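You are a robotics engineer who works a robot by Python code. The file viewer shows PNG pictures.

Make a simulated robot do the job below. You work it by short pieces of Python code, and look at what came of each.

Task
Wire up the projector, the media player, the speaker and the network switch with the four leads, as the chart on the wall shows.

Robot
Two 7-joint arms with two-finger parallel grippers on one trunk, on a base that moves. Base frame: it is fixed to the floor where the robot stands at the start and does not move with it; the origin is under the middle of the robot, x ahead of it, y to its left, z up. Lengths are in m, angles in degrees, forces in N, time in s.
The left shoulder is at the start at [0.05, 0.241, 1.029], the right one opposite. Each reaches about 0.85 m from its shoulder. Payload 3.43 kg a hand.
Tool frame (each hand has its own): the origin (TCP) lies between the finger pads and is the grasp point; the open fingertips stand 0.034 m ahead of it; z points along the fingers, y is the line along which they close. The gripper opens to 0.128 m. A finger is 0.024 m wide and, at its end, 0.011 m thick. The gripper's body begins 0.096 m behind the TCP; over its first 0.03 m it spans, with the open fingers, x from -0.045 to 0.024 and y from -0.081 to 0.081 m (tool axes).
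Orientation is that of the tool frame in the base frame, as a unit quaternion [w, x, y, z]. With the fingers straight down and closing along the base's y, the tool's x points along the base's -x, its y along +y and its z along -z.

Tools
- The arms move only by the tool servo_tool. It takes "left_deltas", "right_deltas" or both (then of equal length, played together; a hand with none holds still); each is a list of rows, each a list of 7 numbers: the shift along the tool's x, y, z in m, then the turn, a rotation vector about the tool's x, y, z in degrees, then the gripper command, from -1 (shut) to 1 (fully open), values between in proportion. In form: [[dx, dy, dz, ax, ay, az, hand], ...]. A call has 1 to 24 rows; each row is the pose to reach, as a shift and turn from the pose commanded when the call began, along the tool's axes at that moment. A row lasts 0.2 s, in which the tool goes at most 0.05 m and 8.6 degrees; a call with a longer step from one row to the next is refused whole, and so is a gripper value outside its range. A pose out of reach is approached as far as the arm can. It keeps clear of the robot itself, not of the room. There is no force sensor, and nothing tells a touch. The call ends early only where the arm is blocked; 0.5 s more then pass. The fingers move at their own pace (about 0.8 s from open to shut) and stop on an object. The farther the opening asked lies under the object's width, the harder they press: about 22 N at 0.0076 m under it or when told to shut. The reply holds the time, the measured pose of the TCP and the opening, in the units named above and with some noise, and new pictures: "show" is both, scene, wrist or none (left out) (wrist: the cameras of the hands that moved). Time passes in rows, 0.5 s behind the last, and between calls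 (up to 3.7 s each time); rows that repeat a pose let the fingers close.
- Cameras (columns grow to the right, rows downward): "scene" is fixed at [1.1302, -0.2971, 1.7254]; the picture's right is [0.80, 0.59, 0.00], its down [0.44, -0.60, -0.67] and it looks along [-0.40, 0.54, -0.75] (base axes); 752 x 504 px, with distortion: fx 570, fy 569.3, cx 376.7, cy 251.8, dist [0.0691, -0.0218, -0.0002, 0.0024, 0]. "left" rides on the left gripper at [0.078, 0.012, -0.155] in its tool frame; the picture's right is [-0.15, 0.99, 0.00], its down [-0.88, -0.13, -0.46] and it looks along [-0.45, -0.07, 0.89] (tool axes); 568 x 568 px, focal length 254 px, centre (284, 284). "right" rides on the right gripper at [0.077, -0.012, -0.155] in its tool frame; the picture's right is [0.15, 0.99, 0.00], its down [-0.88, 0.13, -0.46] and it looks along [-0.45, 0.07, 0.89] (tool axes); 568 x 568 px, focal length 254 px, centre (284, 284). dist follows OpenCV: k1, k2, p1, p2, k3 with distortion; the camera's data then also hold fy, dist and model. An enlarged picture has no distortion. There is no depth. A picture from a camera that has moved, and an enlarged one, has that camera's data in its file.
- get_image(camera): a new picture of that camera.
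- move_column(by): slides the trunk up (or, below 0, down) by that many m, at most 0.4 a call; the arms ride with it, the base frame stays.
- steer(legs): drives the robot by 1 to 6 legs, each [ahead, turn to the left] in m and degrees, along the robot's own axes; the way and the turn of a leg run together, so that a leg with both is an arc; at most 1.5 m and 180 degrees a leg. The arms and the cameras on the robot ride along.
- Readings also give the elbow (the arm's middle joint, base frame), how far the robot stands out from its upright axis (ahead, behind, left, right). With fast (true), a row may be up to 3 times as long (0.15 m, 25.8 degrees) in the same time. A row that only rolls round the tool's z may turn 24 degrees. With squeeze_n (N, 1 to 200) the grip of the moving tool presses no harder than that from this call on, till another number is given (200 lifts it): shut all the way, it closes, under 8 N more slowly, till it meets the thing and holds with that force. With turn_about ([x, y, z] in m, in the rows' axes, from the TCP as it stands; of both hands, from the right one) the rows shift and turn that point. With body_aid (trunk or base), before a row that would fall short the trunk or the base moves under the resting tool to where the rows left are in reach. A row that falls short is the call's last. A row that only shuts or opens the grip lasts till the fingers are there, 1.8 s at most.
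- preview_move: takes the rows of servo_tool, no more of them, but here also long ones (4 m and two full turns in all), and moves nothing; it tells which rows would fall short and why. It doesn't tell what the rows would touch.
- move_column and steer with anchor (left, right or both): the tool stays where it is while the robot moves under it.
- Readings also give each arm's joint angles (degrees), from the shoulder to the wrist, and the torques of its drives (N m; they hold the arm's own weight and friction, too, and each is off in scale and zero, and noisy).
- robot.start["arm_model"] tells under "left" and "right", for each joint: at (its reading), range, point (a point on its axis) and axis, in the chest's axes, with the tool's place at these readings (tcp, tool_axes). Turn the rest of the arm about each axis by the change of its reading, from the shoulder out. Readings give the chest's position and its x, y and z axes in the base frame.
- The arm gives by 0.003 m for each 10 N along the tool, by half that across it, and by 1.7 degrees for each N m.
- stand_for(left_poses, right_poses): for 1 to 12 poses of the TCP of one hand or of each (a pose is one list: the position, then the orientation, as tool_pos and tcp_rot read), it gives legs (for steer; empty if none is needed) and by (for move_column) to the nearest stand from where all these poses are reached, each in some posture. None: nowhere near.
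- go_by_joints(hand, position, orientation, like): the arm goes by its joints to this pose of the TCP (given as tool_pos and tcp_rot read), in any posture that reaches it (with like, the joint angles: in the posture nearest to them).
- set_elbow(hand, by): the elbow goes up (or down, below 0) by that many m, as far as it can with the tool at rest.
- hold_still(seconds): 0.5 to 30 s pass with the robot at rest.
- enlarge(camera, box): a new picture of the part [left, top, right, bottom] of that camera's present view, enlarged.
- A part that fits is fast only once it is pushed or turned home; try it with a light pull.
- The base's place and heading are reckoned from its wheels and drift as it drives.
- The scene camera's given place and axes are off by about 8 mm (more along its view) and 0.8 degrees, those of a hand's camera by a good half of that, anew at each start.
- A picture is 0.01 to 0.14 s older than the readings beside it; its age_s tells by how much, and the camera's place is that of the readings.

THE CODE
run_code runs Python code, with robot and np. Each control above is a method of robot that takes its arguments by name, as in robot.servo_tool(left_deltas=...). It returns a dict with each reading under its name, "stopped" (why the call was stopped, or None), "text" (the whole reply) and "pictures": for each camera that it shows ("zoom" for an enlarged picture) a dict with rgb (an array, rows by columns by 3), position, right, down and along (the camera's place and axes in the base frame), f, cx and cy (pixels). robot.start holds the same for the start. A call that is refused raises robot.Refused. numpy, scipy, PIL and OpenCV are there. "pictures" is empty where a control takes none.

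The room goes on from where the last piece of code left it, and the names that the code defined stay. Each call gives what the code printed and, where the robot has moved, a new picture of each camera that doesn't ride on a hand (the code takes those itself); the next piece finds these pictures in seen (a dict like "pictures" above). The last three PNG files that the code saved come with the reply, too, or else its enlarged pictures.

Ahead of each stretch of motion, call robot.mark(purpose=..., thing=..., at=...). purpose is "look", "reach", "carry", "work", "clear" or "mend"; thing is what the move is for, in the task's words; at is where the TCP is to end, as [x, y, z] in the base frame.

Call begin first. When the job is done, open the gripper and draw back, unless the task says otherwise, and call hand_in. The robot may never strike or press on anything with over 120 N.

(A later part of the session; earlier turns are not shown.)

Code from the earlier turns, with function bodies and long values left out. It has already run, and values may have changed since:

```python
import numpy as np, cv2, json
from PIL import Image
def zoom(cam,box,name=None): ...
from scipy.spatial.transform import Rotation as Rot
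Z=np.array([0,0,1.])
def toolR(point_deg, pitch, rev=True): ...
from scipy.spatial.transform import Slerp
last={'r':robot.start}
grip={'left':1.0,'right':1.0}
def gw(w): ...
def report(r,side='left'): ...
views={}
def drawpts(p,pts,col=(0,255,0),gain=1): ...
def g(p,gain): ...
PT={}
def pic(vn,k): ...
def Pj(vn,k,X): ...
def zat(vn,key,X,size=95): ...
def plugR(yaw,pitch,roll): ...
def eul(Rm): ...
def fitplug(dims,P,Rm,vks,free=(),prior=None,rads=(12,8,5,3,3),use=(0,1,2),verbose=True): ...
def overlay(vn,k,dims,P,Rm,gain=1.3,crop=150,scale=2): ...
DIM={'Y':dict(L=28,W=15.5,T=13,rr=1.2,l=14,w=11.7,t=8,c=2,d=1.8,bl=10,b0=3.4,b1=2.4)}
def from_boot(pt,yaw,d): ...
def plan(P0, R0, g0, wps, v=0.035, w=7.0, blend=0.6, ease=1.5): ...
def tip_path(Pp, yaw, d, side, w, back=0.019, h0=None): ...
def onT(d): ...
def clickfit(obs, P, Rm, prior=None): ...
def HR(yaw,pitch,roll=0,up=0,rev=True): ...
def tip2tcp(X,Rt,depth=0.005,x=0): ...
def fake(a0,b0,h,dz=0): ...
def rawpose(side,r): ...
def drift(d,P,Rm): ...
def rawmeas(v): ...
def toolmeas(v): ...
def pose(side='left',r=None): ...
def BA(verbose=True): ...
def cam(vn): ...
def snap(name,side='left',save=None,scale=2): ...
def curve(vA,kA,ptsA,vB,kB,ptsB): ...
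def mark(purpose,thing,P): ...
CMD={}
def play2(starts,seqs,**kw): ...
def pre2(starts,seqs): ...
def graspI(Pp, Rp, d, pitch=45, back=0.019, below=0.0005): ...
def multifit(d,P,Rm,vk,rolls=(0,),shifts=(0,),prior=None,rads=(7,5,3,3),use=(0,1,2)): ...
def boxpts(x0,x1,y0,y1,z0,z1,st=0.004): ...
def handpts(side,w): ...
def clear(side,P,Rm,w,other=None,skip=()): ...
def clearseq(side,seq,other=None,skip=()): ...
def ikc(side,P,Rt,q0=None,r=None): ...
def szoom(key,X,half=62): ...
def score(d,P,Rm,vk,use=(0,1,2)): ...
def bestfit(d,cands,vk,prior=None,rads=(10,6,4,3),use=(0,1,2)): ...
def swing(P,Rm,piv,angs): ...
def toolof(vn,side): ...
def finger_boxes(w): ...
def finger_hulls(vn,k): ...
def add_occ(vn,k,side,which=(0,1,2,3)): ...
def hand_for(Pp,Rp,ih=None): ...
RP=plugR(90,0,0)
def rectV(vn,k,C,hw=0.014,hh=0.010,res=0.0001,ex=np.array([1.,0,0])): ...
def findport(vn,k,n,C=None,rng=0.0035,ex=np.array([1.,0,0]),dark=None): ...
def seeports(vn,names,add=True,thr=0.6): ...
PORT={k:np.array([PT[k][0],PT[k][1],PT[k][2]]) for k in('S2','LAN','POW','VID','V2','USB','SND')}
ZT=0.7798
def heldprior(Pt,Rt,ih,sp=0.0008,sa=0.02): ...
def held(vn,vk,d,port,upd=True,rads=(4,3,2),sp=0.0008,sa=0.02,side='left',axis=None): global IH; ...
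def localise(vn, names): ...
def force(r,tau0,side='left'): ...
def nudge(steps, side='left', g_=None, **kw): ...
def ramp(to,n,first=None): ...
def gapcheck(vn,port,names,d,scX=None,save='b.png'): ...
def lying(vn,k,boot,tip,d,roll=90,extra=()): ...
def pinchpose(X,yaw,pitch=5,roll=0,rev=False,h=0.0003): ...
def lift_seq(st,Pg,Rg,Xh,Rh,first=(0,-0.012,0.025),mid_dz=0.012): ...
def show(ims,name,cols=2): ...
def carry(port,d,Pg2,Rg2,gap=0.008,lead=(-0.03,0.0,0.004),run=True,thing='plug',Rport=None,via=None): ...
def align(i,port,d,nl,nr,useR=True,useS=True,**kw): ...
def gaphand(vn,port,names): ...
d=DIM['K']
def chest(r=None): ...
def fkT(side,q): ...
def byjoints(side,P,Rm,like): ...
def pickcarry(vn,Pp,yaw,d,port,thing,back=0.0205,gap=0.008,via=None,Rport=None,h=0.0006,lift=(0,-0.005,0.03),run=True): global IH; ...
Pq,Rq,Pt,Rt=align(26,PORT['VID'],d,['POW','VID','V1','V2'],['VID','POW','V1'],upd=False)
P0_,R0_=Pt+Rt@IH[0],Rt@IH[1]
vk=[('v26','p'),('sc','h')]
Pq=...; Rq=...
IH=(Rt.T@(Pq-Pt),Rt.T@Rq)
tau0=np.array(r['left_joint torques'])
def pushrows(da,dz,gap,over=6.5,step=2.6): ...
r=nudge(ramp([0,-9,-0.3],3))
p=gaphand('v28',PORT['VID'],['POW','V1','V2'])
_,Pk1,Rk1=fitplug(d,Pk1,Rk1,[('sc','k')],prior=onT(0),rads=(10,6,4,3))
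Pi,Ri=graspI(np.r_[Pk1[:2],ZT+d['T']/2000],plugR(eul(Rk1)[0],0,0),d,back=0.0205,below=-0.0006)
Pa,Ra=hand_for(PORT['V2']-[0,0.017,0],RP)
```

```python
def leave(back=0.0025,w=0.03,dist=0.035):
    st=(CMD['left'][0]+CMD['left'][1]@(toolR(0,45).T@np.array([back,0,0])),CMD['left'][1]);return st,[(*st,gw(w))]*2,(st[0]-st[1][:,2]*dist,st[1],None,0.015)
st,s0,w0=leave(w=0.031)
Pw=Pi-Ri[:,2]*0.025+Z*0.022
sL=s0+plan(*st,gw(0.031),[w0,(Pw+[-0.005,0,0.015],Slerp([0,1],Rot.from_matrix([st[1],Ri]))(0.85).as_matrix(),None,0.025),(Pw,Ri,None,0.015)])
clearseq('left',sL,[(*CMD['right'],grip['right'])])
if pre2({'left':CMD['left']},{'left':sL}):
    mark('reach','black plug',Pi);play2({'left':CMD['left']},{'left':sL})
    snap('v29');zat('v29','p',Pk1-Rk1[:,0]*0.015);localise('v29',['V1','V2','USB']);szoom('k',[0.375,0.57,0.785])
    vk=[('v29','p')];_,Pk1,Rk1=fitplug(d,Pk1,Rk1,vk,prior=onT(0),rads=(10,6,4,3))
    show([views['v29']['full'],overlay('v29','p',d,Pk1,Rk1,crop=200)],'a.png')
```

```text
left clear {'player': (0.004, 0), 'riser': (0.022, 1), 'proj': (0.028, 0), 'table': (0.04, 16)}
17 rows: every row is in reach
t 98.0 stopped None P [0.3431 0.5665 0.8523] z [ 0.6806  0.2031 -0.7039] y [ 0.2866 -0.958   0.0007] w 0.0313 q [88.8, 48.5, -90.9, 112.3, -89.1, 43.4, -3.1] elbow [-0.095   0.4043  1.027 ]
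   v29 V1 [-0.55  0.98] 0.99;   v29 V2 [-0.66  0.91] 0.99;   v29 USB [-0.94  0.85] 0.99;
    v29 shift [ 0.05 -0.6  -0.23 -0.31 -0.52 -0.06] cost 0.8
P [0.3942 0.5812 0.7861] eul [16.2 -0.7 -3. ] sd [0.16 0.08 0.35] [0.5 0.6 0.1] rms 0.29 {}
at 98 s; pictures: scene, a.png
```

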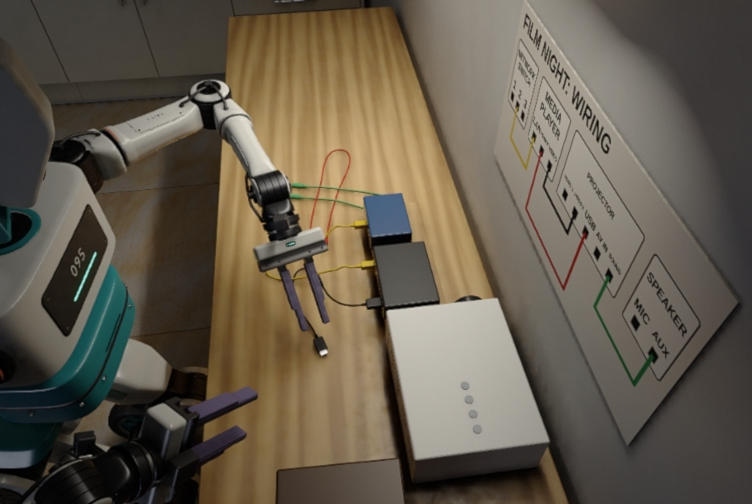

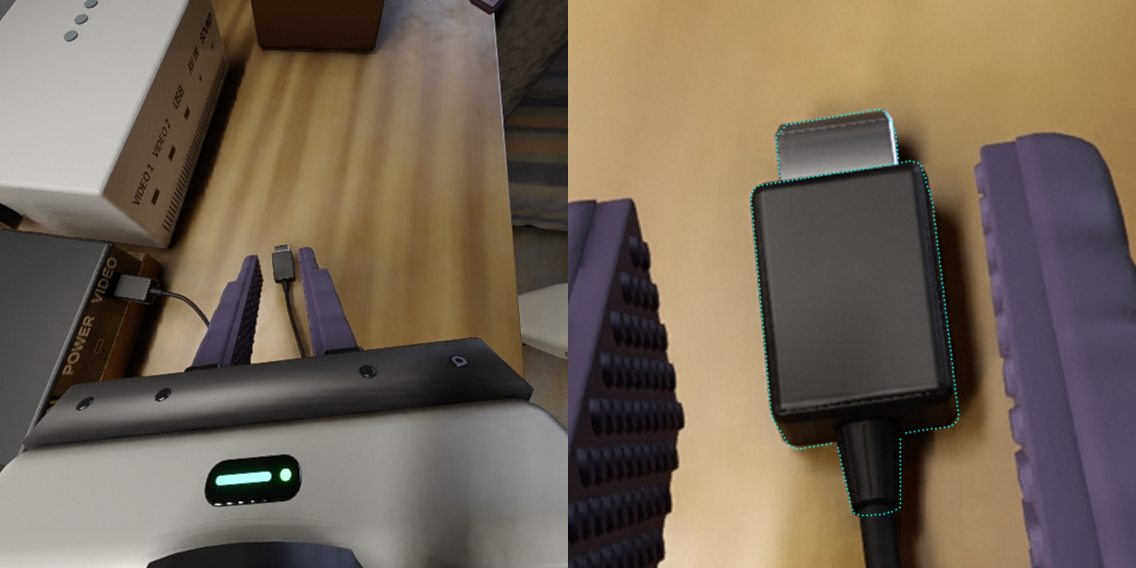

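```python
def held(vn,vk,d,port,upd=True,sp=0.0008,sa=0.015,side='left',Rport=None):
    global IH
    Pt,Rt=toolof(vn,side);P0_,R0_=Pt+Rt@IH[0],Rt@IH[1];Rport=RP if Rport is None else Rport
    c=[(P0_+R0_@np.array([x,0,z]),R0_) for x in(-0.0012,-0.0004,0.0004,0.0012) for z in(-0.0005,0.0005)]
    Pq,Rq=bestfit(d,c,vk,prior=heldprior(Pt,Rt,IH,sp,sa),rads=(3,2,2))
    ih=(Rt.T@(Pq-Pt),Rt.T@Rq);tip=Pq+Rq[:,0]*d['l']/1000
    print('in hand',ih[0],'prior',IH[0],np.round(eul(toolR(0,45)@ih[1]),1),'| tip-port mm',np.round((tip-port)*1000,2),'| body gap',round((port-Pq)@Rport[:,0]*1000,2))
    if upd: IH=ih
    show([overlay(*x,d,Pq,Rq,crop=200 if x[0][0]=='v' else 100,scale=2 if x[0][0]=='v' else 4,gain=1.6) for x in vk],'a.png',cols=len(vk));return Pq,Rq,Pt,Rt
r=pickcarry('v29',Pk1,16.2,d,PORT['V2'],'black plug')
Pq,Rq,Pt,Rt=align(30,PORT['V2'],d,['V1','V2','USB','AV'],[],useR=False)
```

```text
left clear {'proj': (0.021, 21), 'table': (-0.0, 4), 'hand': (0.008, 18)}
23 rows: every row is in reach
t 100.1 stopped None P [0.3603 0.572  0.8131] z [ 0.6814  0.2008 -0.7038] y [ 0.2811 -0.9597 -0.0017] w 0.0201 q [86.6, 44.7, -94.9, 109.0, -92.5, 38.7, -3.0] elbow [-0.078   0.4118  1.0119]
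grasp target [0.3596 0.5712 0.8129]
t 103.8 stopped None P [0.4705 0.6509 0.8538] z [-0.0021  0.7093 -0.7049] y [1.     0.0035 0.0006] w 0.0201 q [89.9, -3.4, -92.1, 78.1, -135.0, 87.7, 90.7] elbow [0.1674 0.4532 1.0332]
[0.4701 0.6508 0.8551]
   v30 V1 [0.15 0.37] 0.99;   v30 V2 [-0.02  0.54] 0.99;   v30 USB [-0.34  0.87] 0.99;   v30 AV [-0.83  1.24] 0.96;
    v30 shift [ 0.   -0.54  0.32  0.03  0.64 -2.25] cost 1.8
   0.88 [0.4702 0.6861 0.8269] [89.7 -0.   0.1]
   0.878 [0.4702 0.6861 0.8269] [89.7  0.2  0.1]
   0.878 [0.4702 0.6861 0.8269] [89.7  0.2  0.1]
in hand [0.006  0.0002 0.0446] prior [0.0062 0.     0.0448] [-0.3 -0.2  0.1] | tip-port mm [ 0.23 -8.77 -0.95] | body gap 17.99
at 104 s; pictures: scene, a.png
```

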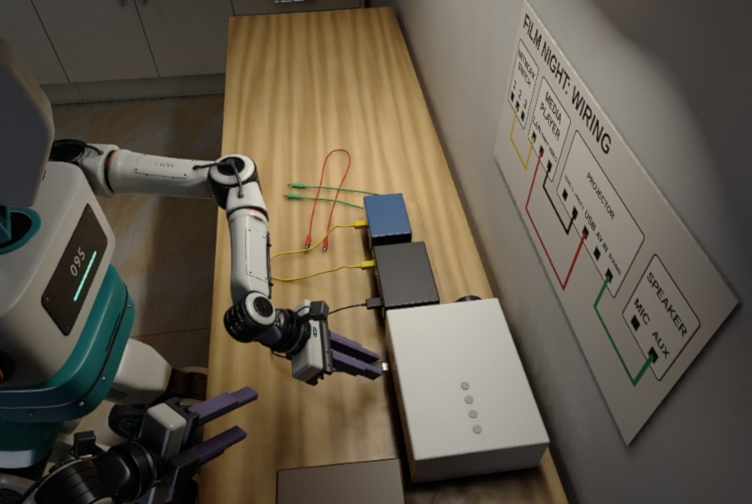

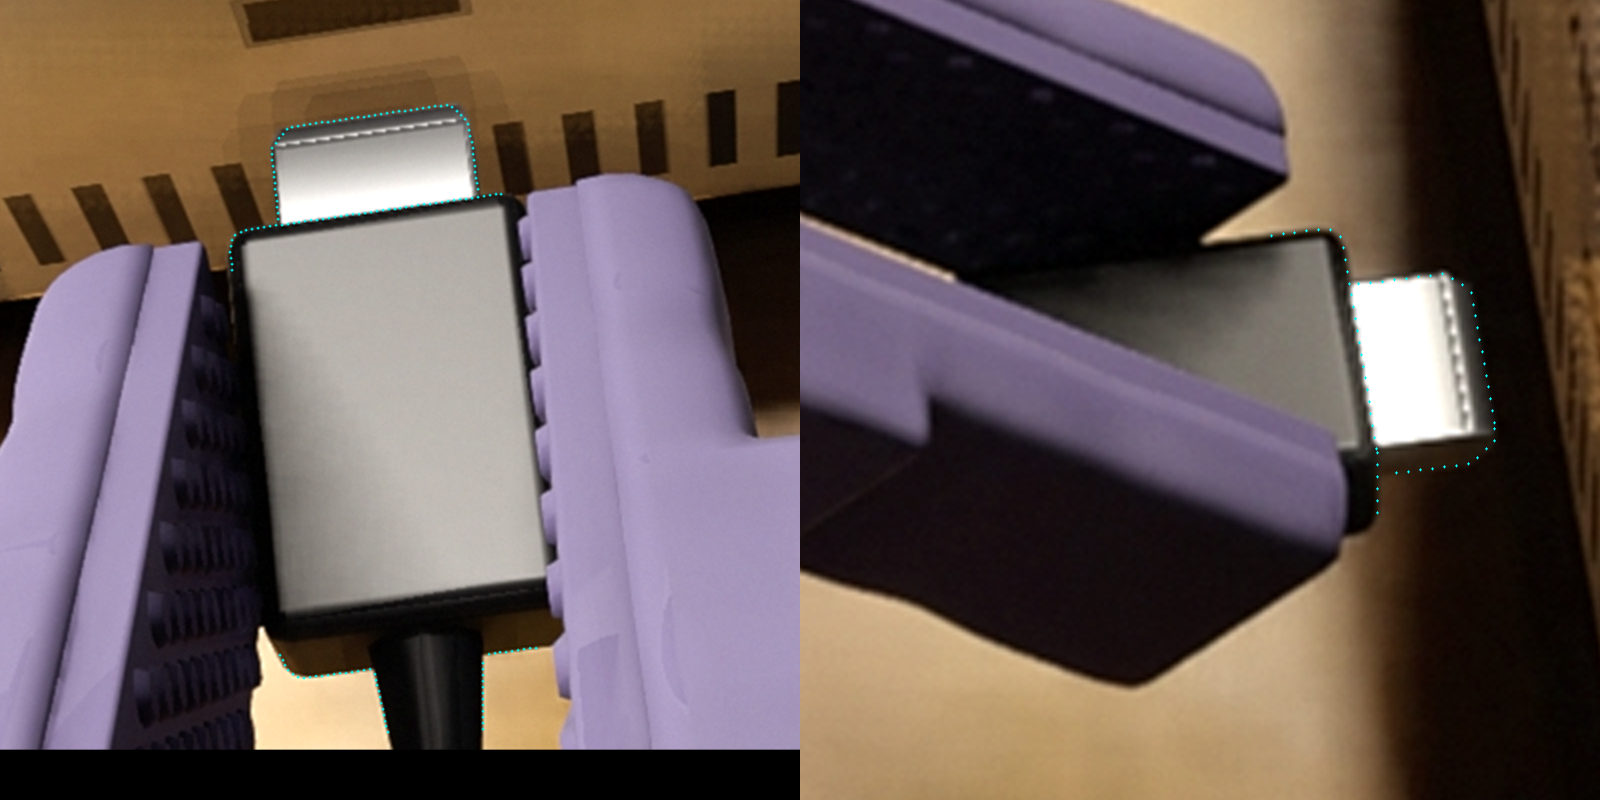

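```python
report(r,'right');tau0=np.array(r['left_joint torques'])
mark('work','black plug',CMD['left'][0]+[0,0.024,0])
r=nudge(pushrows(-0.2,0.9,18.0));print('F',force(r,tau0))
p=gaphand('v31',PORT['V2'],['V1','USB','AV']);show([g(p,1.6),g(szoom('h',PORT['V2'],half=40),1.5)],'a.png')
```

```text
t 103.8 stopped None P [0.5855 0.4415 0.9294] z [-0.5731  0.5867 -0.5721] y [-0.4446  0.3639  0.8185] w 0.0597 q [55.7, 96.1, -49.3, 137.6, -71.1, 37.8, -107.9] elbow [0.8769 0.0465 1.0535]
t 106.1 stopped None P [0.4708 0.669  0.856 ] z [-0.0073  0.6949 -0.7191] y [ 1.      0.0053 -0.005 ] w 0.0201 q [90.0, -4.3, -91.5, 72.5, -133.5, 85.3, 86.7] elbow [0.1727 0.4556 1.0327]
F [ 5.7 13.1 -0.9]
   v31 V1 [-0.74 -0.6 ] 0.98;   v31 USB [-0.49 -0.08] 0.99;   v31 AV [-0.59  0.29] 0.98;
    v31 shift [ 0.47  0.15 -0.06  0.01  0.52 -1.75] cost 1.1
gap by hand [-0.29 -0.21 -0.02]
at 106 s; pictures: scene, a.png
```

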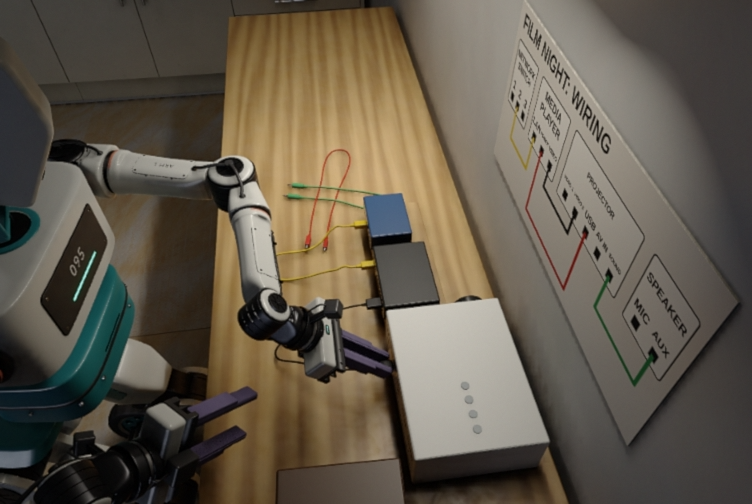

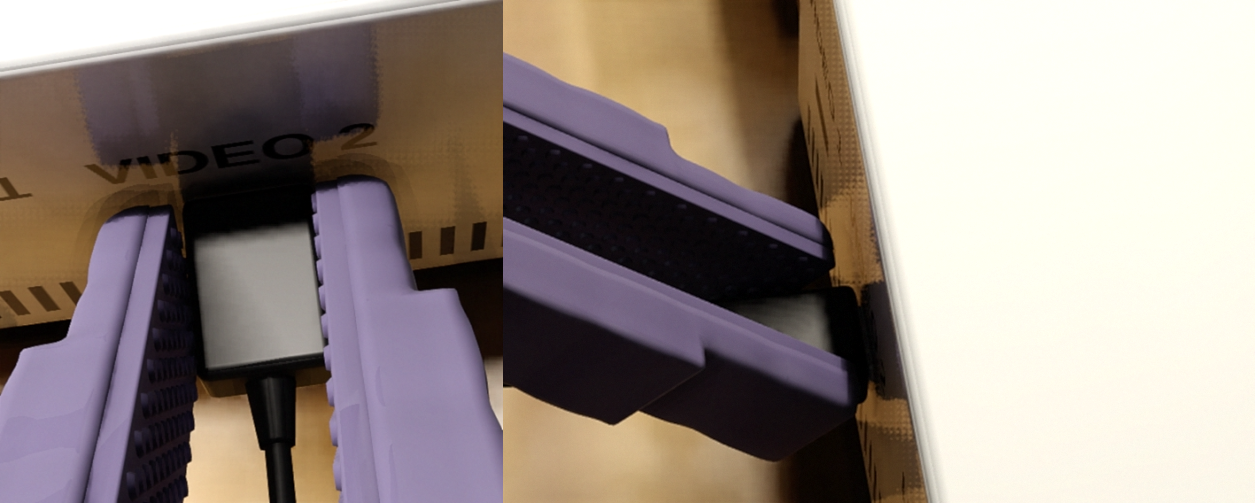

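```python
mark('work','black plug',CMD['left'][0]+[0,-0.009,0])
r=nudge(ramp([0,-9,-0.3],3));print('F',force(r,tau0))
p=gaphand('v32',PORT['V2'],['V1','USB','AV'])
szoom('red',[0.1,0.585,0.785],half=62);szoom('wide',[0.02,0.6,0.785],half=110)
show([g(views['sc']['z']['red'],1.3),g(views['sc']['z']['wide'],1.3)],'a.png',cols=1)
_,PA,RA=fitplug(DIM['A'],*PAr,[('sc','red')],prior=onT(0),rads=(6,4,3));_,PC,RC=fitplug(DIM['C'],*PCr,[('sc','red')],prior=onT(0),rads=(6,4,3))
```

```text
t 106.8 stopped None P [0.4699 0.6678 0.8542] z [-0.0007  0.7107 -0.7035] y [1.     0.0015 0.0006] w 0.0201 q [89.9, -3.7, -91.8, 74.3, -134.8, 85.3, 88.0] elbow [0.1718 0.4577 1.0308]
F [-1.6 -3.3  2.1]
   v32 V1 [-0.4  -0.43] 0.98;   v32 USB [-0.21 -0.05] 0.99;   v32 AV [-0.23  0.23] 0.98;
    v32 shift [ 0.2   0.14 -0.11 -0.    0.62 -1.23] cost 0.6
gap by hand [-0.23 -0.24  0.07]
P [0.1192 0.5675 0.788 ] eul [-12.4  -0.2  89.3] sd [0.57 0.13 0.51] [1.  0.8 0.4] rms 0.33 {}
P [0.1307 0.606  0.7861] eul [-12.4   0.1  89.5] sd [0.6  0.13 0.63] [1.5 0.9 0.4] rms 0.24 {}
at 107 s; pictures: scene, a.png
```

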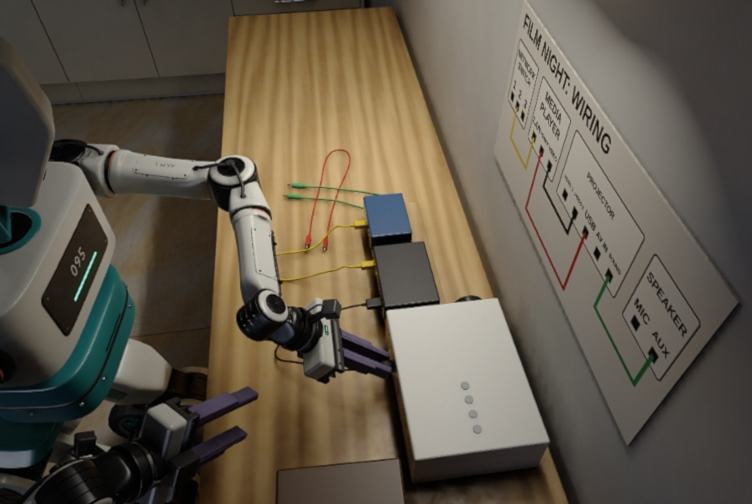

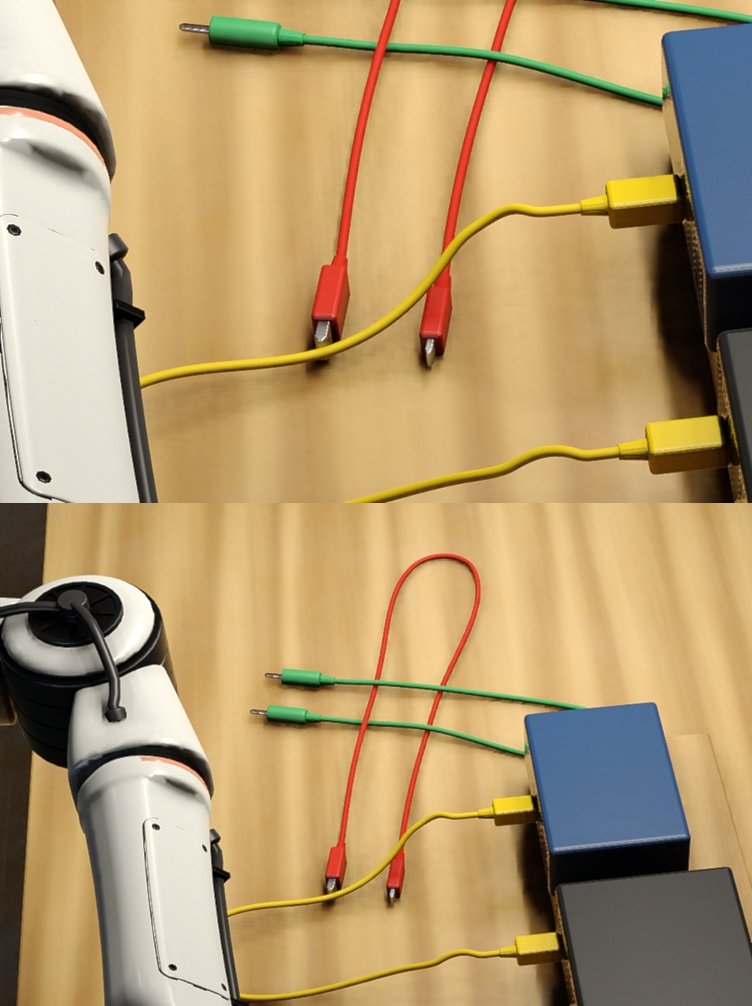

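```python
def topV(vn,k,z,a0,a1,b0,b1,res,step=0.02,gain=1.0):
    xs=np.arange(a0,a1,res);ys=np.arange(b1,b0,-res);X=np.stack(np.broadcast_arrays(xs[None,:],ys[:,None],np.array(z)),-1)
    uv=(Pj(vn,k,X)-0.5).astype(np.float32);im=cv2.remap(g(pic(vn,k),gain),uv[...,0],uv[...,1],cv2.INTER_CUBIC)
    for x in np.arange(np.ceil(a0/step)*step,a1,step):
        c=int(round((x-a0)/res));cv2.line(im,(c,0),(c,im.shape[0]),(0,160,200),1);cv2.putText(im,'%.2f'%x,(c+2,12),0,0.35,(255,255,255),1)
    for y in np.arange(np.ceil(b0/step)*step,b1,step):
        r_=int(round((b1-y)/res));cv2.line(im,(0,r_),(im.shape[1],r_),(0,160,200),1);cv2.putText(im,'%.2f'%y,(2,r_-2),0,0.35,(255,255,255),1)
    return im
show([topV('v13',None,0.782,-0.12,0.08,0.50,0.83,0.0004),topV('v0',None,0.782,-0.12,0.08,0.50,0.83,0.0004),topV('sc','wide',0.782,-0.12,0.08,0.50,0.83,0.0004)],'a.png',cols=3)
DIM['G']=dict(L=27,R=6.2,l=14,r=1.75,c=1.5,d=1.0,bl=10,b0=3.8,b1=2.7);v=PT['g1t']-PT['g1'];Rm=plugR(np.degrees(np.arctan2(v[1],v[0])),0,0)
DIM['G']['L']=np.linalg.norm(v)*1000-24;vk=[('v0','grn'),('v1','grn'),('sc','grn')]
dG,P,Rm=fitplug(DIM['G'],PT['g1t']-Rm[:,0]*0.014,Rm,vk,free=('L','R','l','b0','b1'),rads=(8,5,3,2));show([overlay(*x,dG,P,Rm,crop=170) for x in vk],'b.png',cols=3)
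```

```text
P [-0.056   0.5321  0.7864] eul [-106.7    1.    -0.3] sd [0.06 0.08 0.12] [0.9 2.9 0.2] rms 0.28 {'L': np.float64(27.5), 'R': np.float64(9.01), 'l': np.float64(13.9), 'b0': np.float64(5.03), 'b1': np.float64(3.46)}
at 107 s; pictures: a.png, b.png
```

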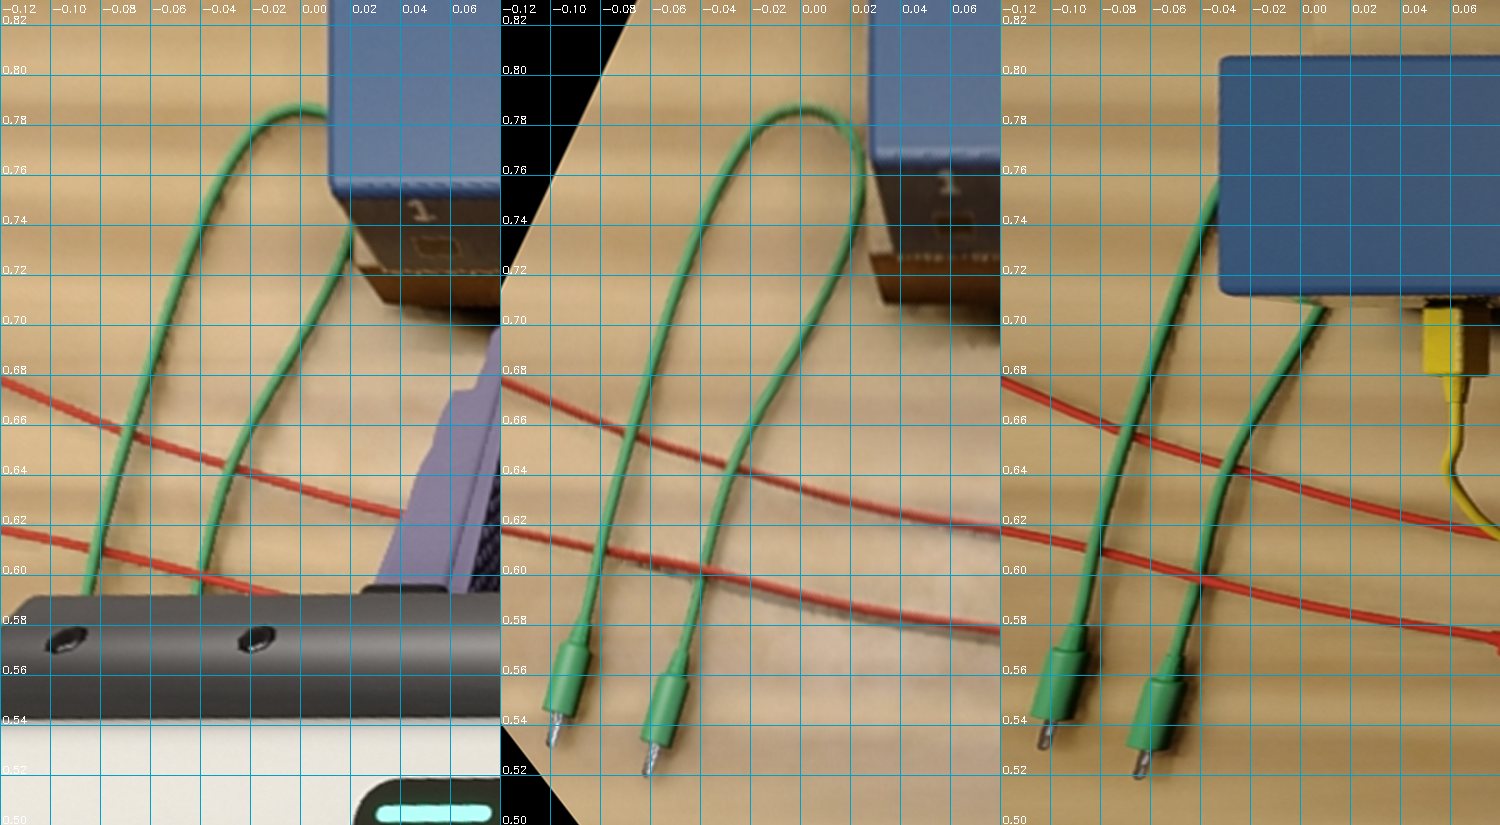

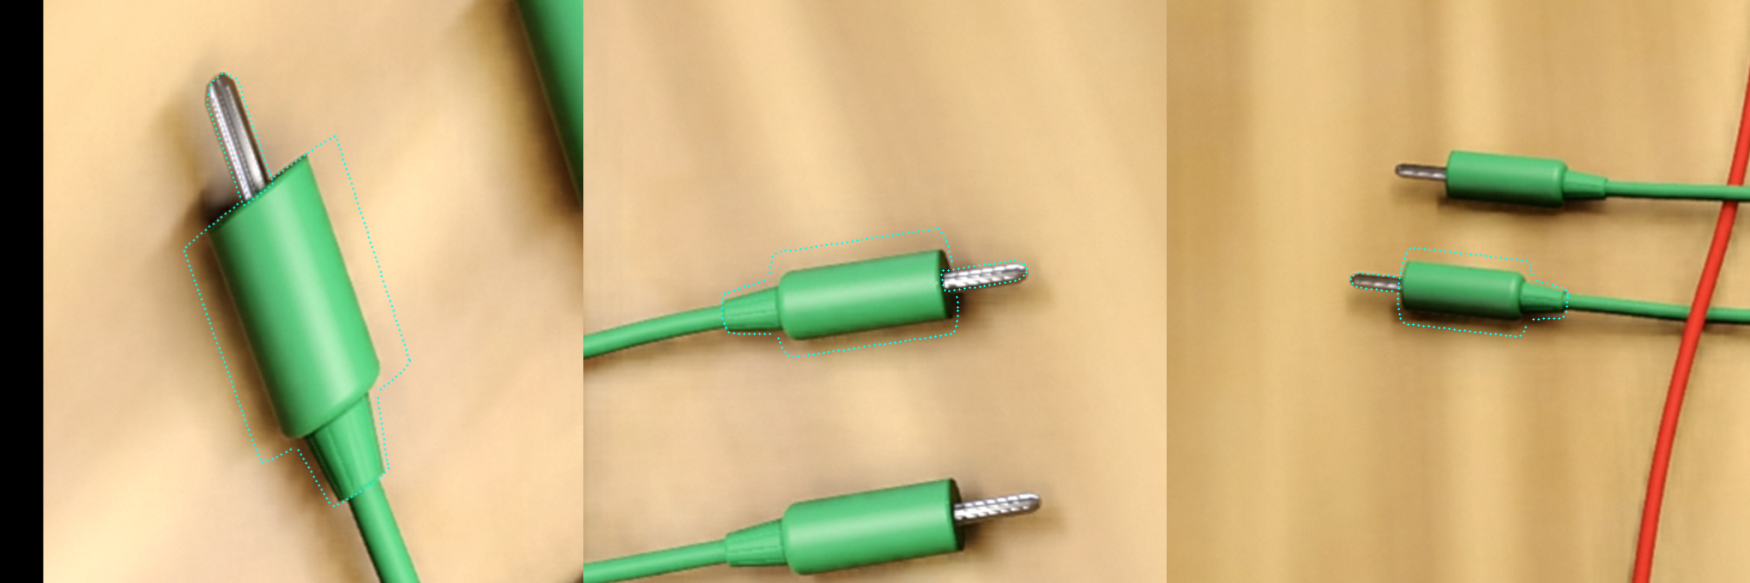

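```python
DIM['G'].update(L=28,R=5.8,l=13.8,b0=3.7,b1=2.6)
_fit=fitplug
def fitplug(dims,P,Rm,vks,free=(),prior=None,**kw):
    if 'R' not in dims: return _fit(dims,P,Rm,vks,free,prior,**kw)
    pr=lambda P2,R2,dd:np.r_[prior(P2,R2,dd) if prior else [],Rot.from_matrix(Rm.T@R2).as_rotvec()[0]/0.002]
    return _fit(dims,P,Rm,vks,free,pr,**kw)
DIM['G'],_,_=fitplug(DIM['G'],P,plugR(-106.7,0,0),vk,free=('L','R','l'),rads=(4,3,2))
Pg,Rg=pinchpose([-0.0455,0.729],70,pitch=6,rev=True,h=-0.0002)
st,s0,w0=leave(w=0.031)
sL=s0+plan(*st,gw(0.031),[w0,(np.array([0.38,0.60,0.93]),toolR(85,40),None,0.03),(np.array([0.05,0.66,0.945]),toolR(72,14),gw(0.022),0.04),(Pg+[0,-0.003,0.07],Rg,None,0.03),(Pg+Z*0.022,Rg,None,0.018)])
ikc('left',Pg,Rg)
PwR,RwR=np.array([0.765,0.415,0.885]),toolR(86,40)
q0=np.array(last['r']['right_joint angles']);q1=ikc('right',PwR,RwR,[100,60,-100,125,-135,65,85])
wp=[(*fkT('right',q0+(q1-q0)*t),gw(0.025)) for t in(0.25,0.5,0.75)]+[(PwR,RwR,None)]
for x in wp: print(x[0],x[1][:,2])
sR=plan(*CMD['right'],grip['right'],wp,w=8)
clearseq('left',sL,sR);clearseq('right',sR);pre2({'left':CMD['left'],'right':CMD['right']},{'left':sL+[(Pg,Rg,0)],'right':sR})
```

```text
P [-0.0562  0.532   0.7861] eul [-106.5    0.5   -0. ] sd [0.05 0.08 0.1 ] [0.3 0.1 0.2] rms 0.33 {'L': np.float64(27.5), 'R': np.float64(5.76), 'l': np.float64(13.64)}
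left [ 93  48 -93  52 -87  85  -9] err 0.0 elbow [-0.09  0.4   1.04] wrist [-0.06  0.7   1.05]
right [  95  107  -86  139 -105   62   33] err 0.0 elbow [ 0.86 -0.01  1.03] wrist [0.75 0.26 1.07]
[0.6264 0.4387 0.9115] [-0.4324  0.6087 -0.6653]
[0.6725 0.4333 0.8987] [-0.2758  0.6301 -0.726 ]
[0.7198 0.4255 0.8903] [-0.1134  0.6424 -0.758 ]
[0.765 0.415 0.885] [ 0.0448  0.6412 -0.766 ]
left clear {'switch': (0.037, 19), 'proj': (0.003, 1), 'table': (0.021, 24)}
right clear {'spk': (0.018, 10)}
26 rows: every row is in reach
at 107 s; pictures: scene
```

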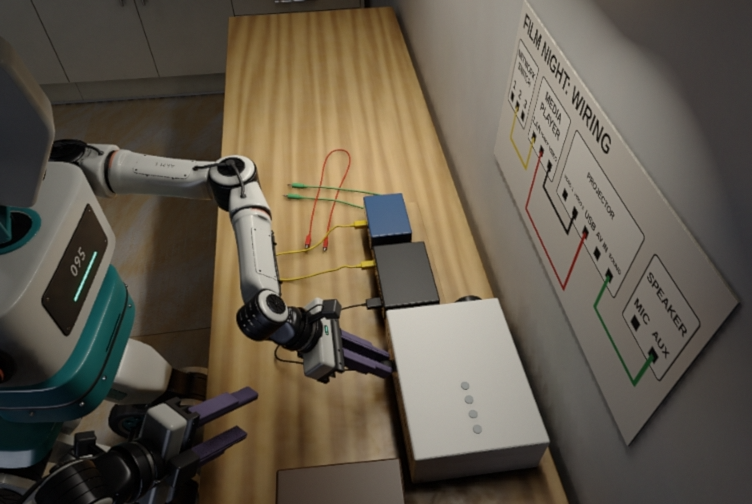

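```python
sL=s0+plan(*st,gw(0.031),[w0,(np.array([0.38,0.60,0.93]),toolR(85,40),None,0.035),(np.array([0.05,0.66,0.945]),toolR(72,14),gw(0.022),0.045),(Pg+[0,-0.003,0.07],Rg,None,0.035),(Pg+Z*0.022,Rg,None,0.02)])
wp=[(p+[0,-0.012,0],r_,g_) for p,r_,g_ in wp[:3]]+wp[3:];sR=plan(*CMD['right'],grip['right'],wp,w=8);clearseq('right',sR);print(len(sL),len(sR))
mark('reach','green lead',Pg)
play2({'left':CMD['left'],'right':CMD['right']},{'left':sL,'right':sR})
snap('v33');zat('v33','p',[-0.0455,0.729,0.782]);snap('r33','right')
show([views['v33']['full'],drawpts(views['v33']['z']['p'],[Pj('v33','p',np.array([-0.0455,0.729,0.7816])+s*np.array([0.342,0.94,0])) for s in(-0.012,0,0.012)],col=(255,0,0)),g(views['r33']['full'],2)],'a.png',cols=3)
```

```text
right clear {'spk': (0.03, 10)}
23 19
t 111.8 stopped None P [-0.0468  0.723   0.8359] z [ 0.0373  0.0994 -0.9943] y [ 0.9391 -0.3438  0.0008] w 0.0219 q [89.2, 47.3, -77.6, 51.3, -96.8, 92.8, -9.4] elbow [-0.0949  0.4038  1.0286]
t 111.8 stopped None P [0.7654 0.4165 0.8867] z [ 0.0416  0.6376 -0.7693] y [ 0.998  -0.0638  0.0011] w 0.0248 q [46.5, 114.5, -45.9, 138.4, -99.6, 45.4, 37.1] elbow [ 0.8478 -0.0127  1.116 ]
at 112 s; pictures: scene, a.png
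```

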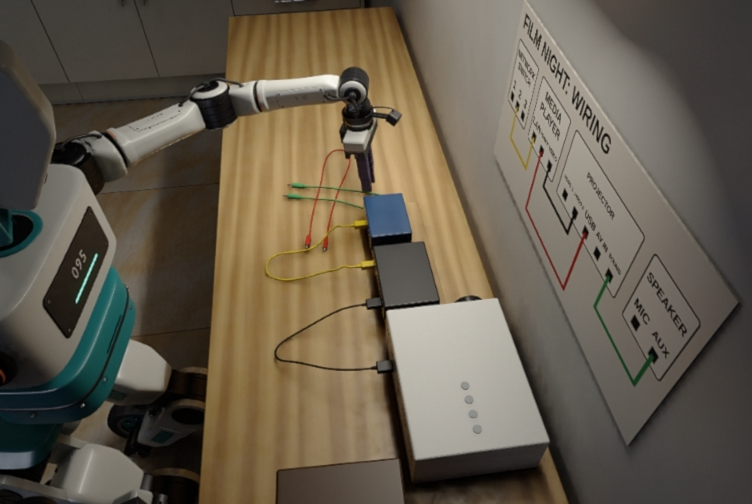

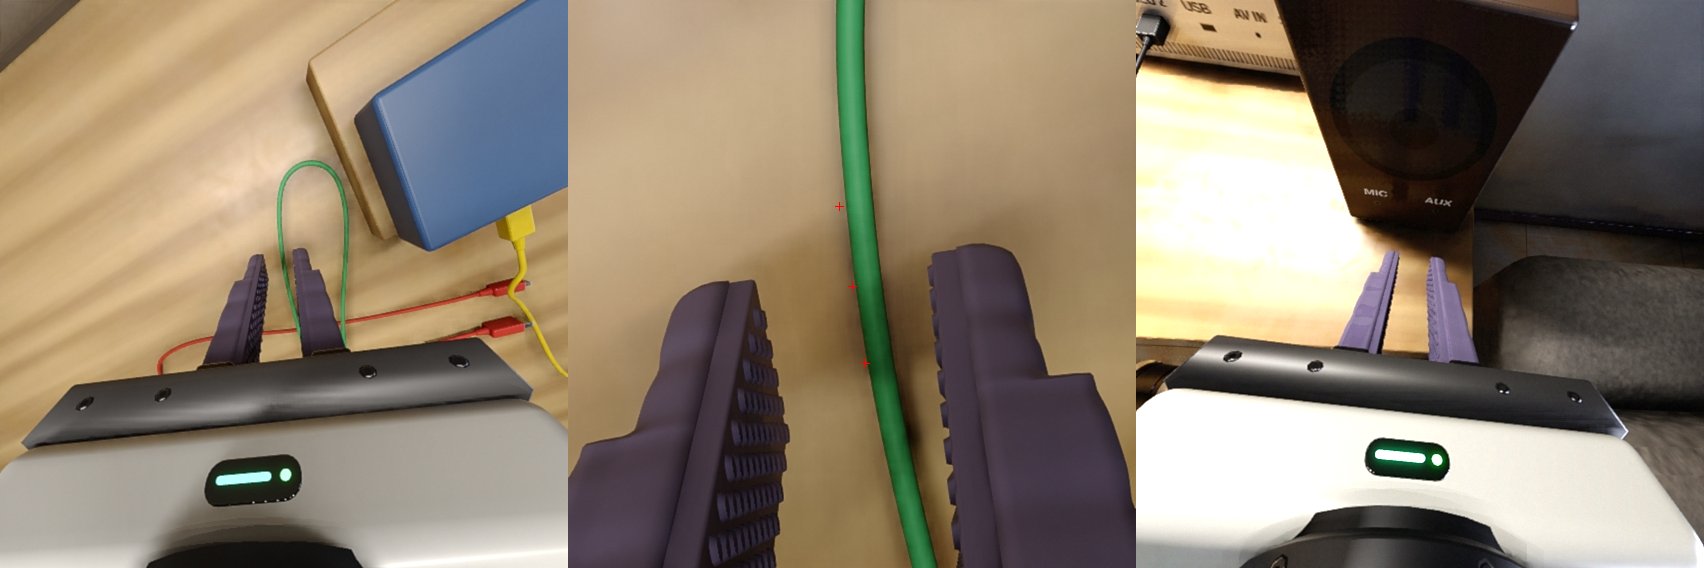

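```python
import inspect
names=['toolR','HR','plugR','eul','RP','gw','plan','pre2','play2','nudge','ramp','pushrows','byjoints','mark','pose','ikc','fkT','clear','clearseq','force','pinchpose','tip2tcp','graspI','hand_for','snap','zat','szoom','cam','toolmeas','toolof','Pj','Onz','Onb','Tri','localise','findport','seeports','BA','fitplug','bestfit','swing','onT','lying','held','add_occ','overlay','show','g','topV','drawpts','pickcarry','carry','align','gaphand','leave','lift_seq']
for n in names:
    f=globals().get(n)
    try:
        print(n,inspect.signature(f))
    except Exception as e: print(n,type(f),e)
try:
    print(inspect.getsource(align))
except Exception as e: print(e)
print(pose('left')); print(pose('right'))
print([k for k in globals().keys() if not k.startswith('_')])
```

```text
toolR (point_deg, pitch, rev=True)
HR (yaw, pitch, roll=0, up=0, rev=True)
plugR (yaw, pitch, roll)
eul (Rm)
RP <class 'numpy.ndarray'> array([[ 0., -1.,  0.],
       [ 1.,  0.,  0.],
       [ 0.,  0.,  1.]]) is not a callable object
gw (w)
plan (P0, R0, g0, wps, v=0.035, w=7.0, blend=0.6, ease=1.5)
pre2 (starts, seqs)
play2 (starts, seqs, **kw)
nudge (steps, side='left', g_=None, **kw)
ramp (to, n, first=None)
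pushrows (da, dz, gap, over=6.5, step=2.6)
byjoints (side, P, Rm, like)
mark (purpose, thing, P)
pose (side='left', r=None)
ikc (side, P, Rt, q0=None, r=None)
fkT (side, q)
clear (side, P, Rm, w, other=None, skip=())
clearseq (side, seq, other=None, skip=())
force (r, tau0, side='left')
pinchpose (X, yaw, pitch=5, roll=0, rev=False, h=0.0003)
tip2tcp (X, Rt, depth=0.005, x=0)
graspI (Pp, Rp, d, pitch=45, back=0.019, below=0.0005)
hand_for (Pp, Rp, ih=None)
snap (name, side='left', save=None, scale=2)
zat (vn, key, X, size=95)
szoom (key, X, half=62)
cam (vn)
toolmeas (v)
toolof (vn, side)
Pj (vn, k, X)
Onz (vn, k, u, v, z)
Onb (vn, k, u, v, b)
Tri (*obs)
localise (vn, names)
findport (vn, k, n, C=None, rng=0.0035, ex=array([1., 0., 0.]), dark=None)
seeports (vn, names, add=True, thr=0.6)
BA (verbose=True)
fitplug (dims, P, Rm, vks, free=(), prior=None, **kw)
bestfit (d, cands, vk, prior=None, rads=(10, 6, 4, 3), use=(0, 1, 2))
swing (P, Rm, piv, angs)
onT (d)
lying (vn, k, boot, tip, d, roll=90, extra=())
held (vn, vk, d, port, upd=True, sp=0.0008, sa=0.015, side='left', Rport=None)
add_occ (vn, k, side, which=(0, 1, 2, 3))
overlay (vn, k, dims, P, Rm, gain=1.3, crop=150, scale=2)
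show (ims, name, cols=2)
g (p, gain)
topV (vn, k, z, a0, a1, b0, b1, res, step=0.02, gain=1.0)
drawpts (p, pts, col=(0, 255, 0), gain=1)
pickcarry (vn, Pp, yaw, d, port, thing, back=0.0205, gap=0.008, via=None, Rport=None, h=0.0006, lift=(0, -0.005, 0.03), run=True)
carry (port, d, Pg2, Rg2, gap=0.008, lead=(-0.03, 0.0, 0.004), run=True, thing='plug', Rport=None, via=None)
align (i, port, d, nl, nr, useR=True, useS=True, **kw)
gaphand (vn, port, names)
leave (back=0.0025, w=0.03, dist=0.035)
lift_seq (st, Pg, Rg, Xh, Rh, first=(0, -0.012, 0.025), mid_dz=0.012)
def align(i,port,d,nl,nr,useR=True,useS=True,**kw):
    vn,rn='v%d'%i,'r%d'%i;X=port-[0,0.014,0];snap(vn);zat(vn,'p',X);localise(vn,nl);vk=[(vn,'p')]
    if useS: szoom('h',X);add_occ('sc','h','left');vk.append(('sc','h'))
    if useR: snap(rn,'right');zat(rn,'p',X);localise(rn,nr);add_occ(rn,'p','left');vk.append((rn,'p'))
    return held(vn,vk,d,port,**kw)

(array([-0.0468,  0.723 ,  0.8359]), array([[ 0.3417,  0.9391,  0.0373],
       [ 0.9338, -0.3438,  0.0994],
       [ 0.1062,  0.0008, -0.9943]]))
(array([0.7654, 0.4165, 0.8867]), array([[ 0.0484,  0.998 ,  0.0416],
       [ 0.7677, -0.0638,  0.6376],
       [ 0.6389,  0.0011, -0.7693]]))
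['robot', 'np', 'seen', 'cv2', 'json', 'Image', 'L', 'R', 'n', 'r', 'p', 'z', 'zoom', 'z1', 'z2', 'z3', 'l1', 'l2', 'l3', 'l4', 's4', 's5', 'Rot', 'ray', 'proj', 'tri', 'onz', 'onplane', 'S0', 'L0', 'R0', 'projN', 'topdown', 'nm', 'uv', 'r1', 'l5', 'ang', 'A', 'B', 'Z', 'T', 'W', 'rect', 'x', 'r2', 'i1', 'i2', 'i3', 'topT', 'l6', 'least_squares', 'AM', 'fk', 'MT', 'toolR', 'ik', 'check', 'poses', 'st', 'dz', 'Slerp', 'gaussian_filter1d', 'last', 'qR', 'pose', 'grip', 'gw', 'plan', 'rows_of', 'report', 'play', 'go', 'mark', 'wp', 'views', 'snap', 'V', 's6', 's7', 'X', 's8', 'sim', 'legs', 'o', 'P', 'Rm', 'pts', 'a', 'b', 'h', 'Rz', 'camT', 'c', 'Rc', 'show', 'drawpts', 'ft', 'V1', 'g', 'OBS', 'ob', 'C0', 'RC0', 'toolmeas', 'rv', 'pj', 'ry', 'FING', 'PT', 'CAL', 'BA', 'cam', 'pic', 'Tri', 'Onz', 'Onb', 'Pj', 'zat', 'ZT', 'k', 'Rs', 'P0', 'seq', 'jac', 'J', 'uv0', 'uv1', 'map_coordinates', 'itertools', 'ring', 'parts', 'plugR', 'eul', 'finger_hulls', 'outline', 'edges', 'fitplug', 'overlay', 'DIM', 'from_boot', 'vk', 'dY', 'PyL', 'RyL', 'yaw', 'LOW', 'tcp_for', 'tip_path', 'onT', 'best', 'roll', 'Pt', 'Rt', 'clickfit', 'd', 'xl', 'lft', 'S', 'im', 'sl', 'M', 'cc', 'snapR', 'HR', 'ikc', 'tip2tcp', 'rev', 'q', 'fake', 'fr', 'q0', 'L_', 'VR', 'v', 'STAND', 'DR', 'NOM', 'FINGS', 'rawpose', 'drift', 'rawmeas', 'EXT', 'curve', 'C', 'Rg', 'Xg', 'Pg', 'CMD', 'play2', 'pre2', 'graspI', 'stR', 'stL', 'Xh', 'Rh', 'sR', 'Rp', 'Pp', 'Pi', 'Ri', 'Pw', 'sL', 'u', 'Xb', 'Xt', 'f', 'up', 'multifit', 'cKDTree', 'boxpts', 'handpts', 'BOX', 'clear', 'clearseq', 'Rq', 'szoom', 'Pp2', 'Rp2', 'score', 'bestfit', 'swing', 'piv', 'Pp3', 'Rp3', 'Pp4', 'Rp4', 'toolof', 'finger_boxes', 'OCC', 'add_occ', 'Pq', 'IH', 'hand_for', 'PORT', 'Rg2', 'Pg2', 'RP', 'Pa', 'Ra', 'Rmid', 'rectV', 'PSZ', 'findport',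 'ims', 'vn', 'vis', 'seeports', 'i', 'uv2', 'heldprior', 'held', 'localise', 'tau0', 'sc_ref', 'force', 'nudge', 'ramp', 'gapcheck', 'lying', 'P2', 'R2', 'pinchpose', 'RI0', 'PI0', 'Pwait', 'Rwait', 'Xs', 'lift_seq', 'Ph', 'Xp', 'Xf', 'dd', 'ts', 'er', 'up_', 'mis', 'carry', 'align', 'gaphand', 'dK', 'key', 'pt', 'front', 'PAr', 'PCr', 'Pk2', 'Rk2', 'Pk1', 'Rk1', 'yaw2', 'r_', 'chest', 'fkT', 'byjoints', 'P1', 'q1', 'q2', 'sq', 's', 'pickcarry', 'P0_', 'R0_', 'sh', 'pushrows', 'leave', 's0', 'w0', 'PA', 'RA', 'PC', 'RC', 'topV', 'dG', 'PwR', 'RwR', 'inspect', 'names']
at 112 s; pictures: none, as the robot has not moved
```

```python
snap('v34');snap('r34','right')
sc=robot.get_image(camera='scene')['pictures']['scene']
show([views['v34']['full'] if 'full' in views['v34'] else pic('v34','full'),pic('r34','full')],'a.png') if False else None
print(views['v34'].keys())
Image.fromarray(cv2.resize(sc['rgb'],None,fx=2,fy=2,interpolation=cv2.INTER_CUBIC)).save('b.png')
```

```text
dict_keys(['full', 'r', 'side', 'z', 'stand'])
at 112 s; pictures: b.png
```

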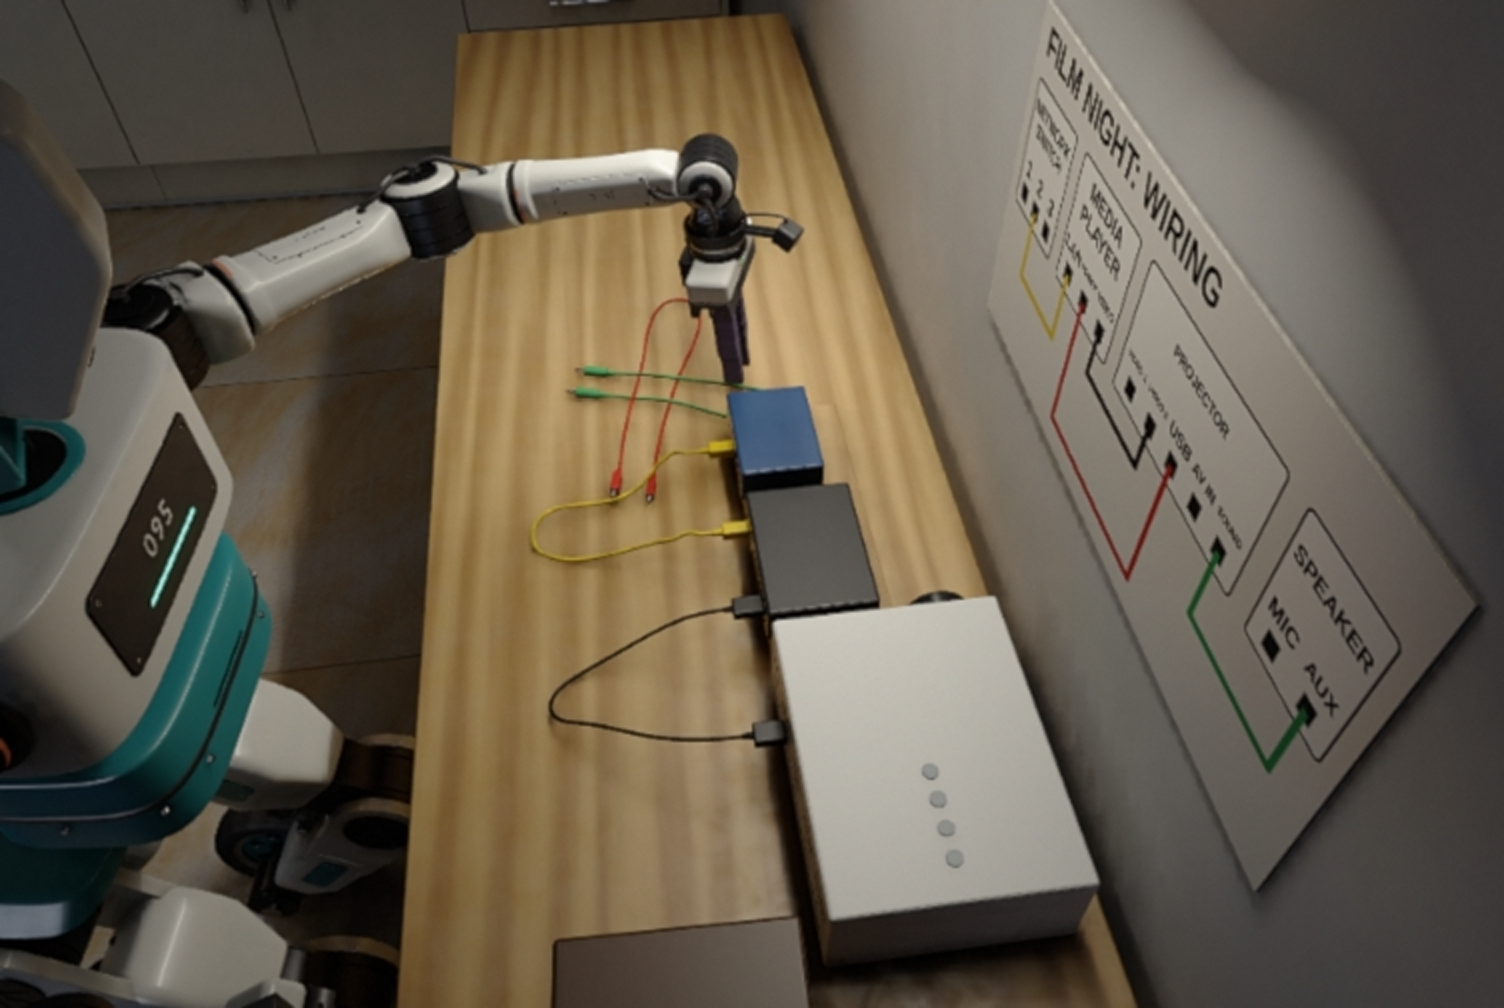

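```python
show([cv2.resize(g(views['v34']['full'],1.2),None,fx=1.5,fy=1.5,interpolation=cv2.INTER_CUBIC),cv2.resize(g(views['r34']['full'],1.4),None,fx=1.5,fy=1.5,interpolation=cv2.INTER_CUBIC)],'a.png')
views['r34']['z']['sp']=zoom('right',[200,160,350,310])
Image.fromarray(g(views['r34']['z']['sp'],1.6)).save('b.png')
Image.fromarray(topV('v34',None,ZT+0.003,-0.26,0.2,0.46,0.84,0.0004,gain=1.1)).save('c.png')
```

```text
at 112 s; pictures: a.png, b.png, c.png
```

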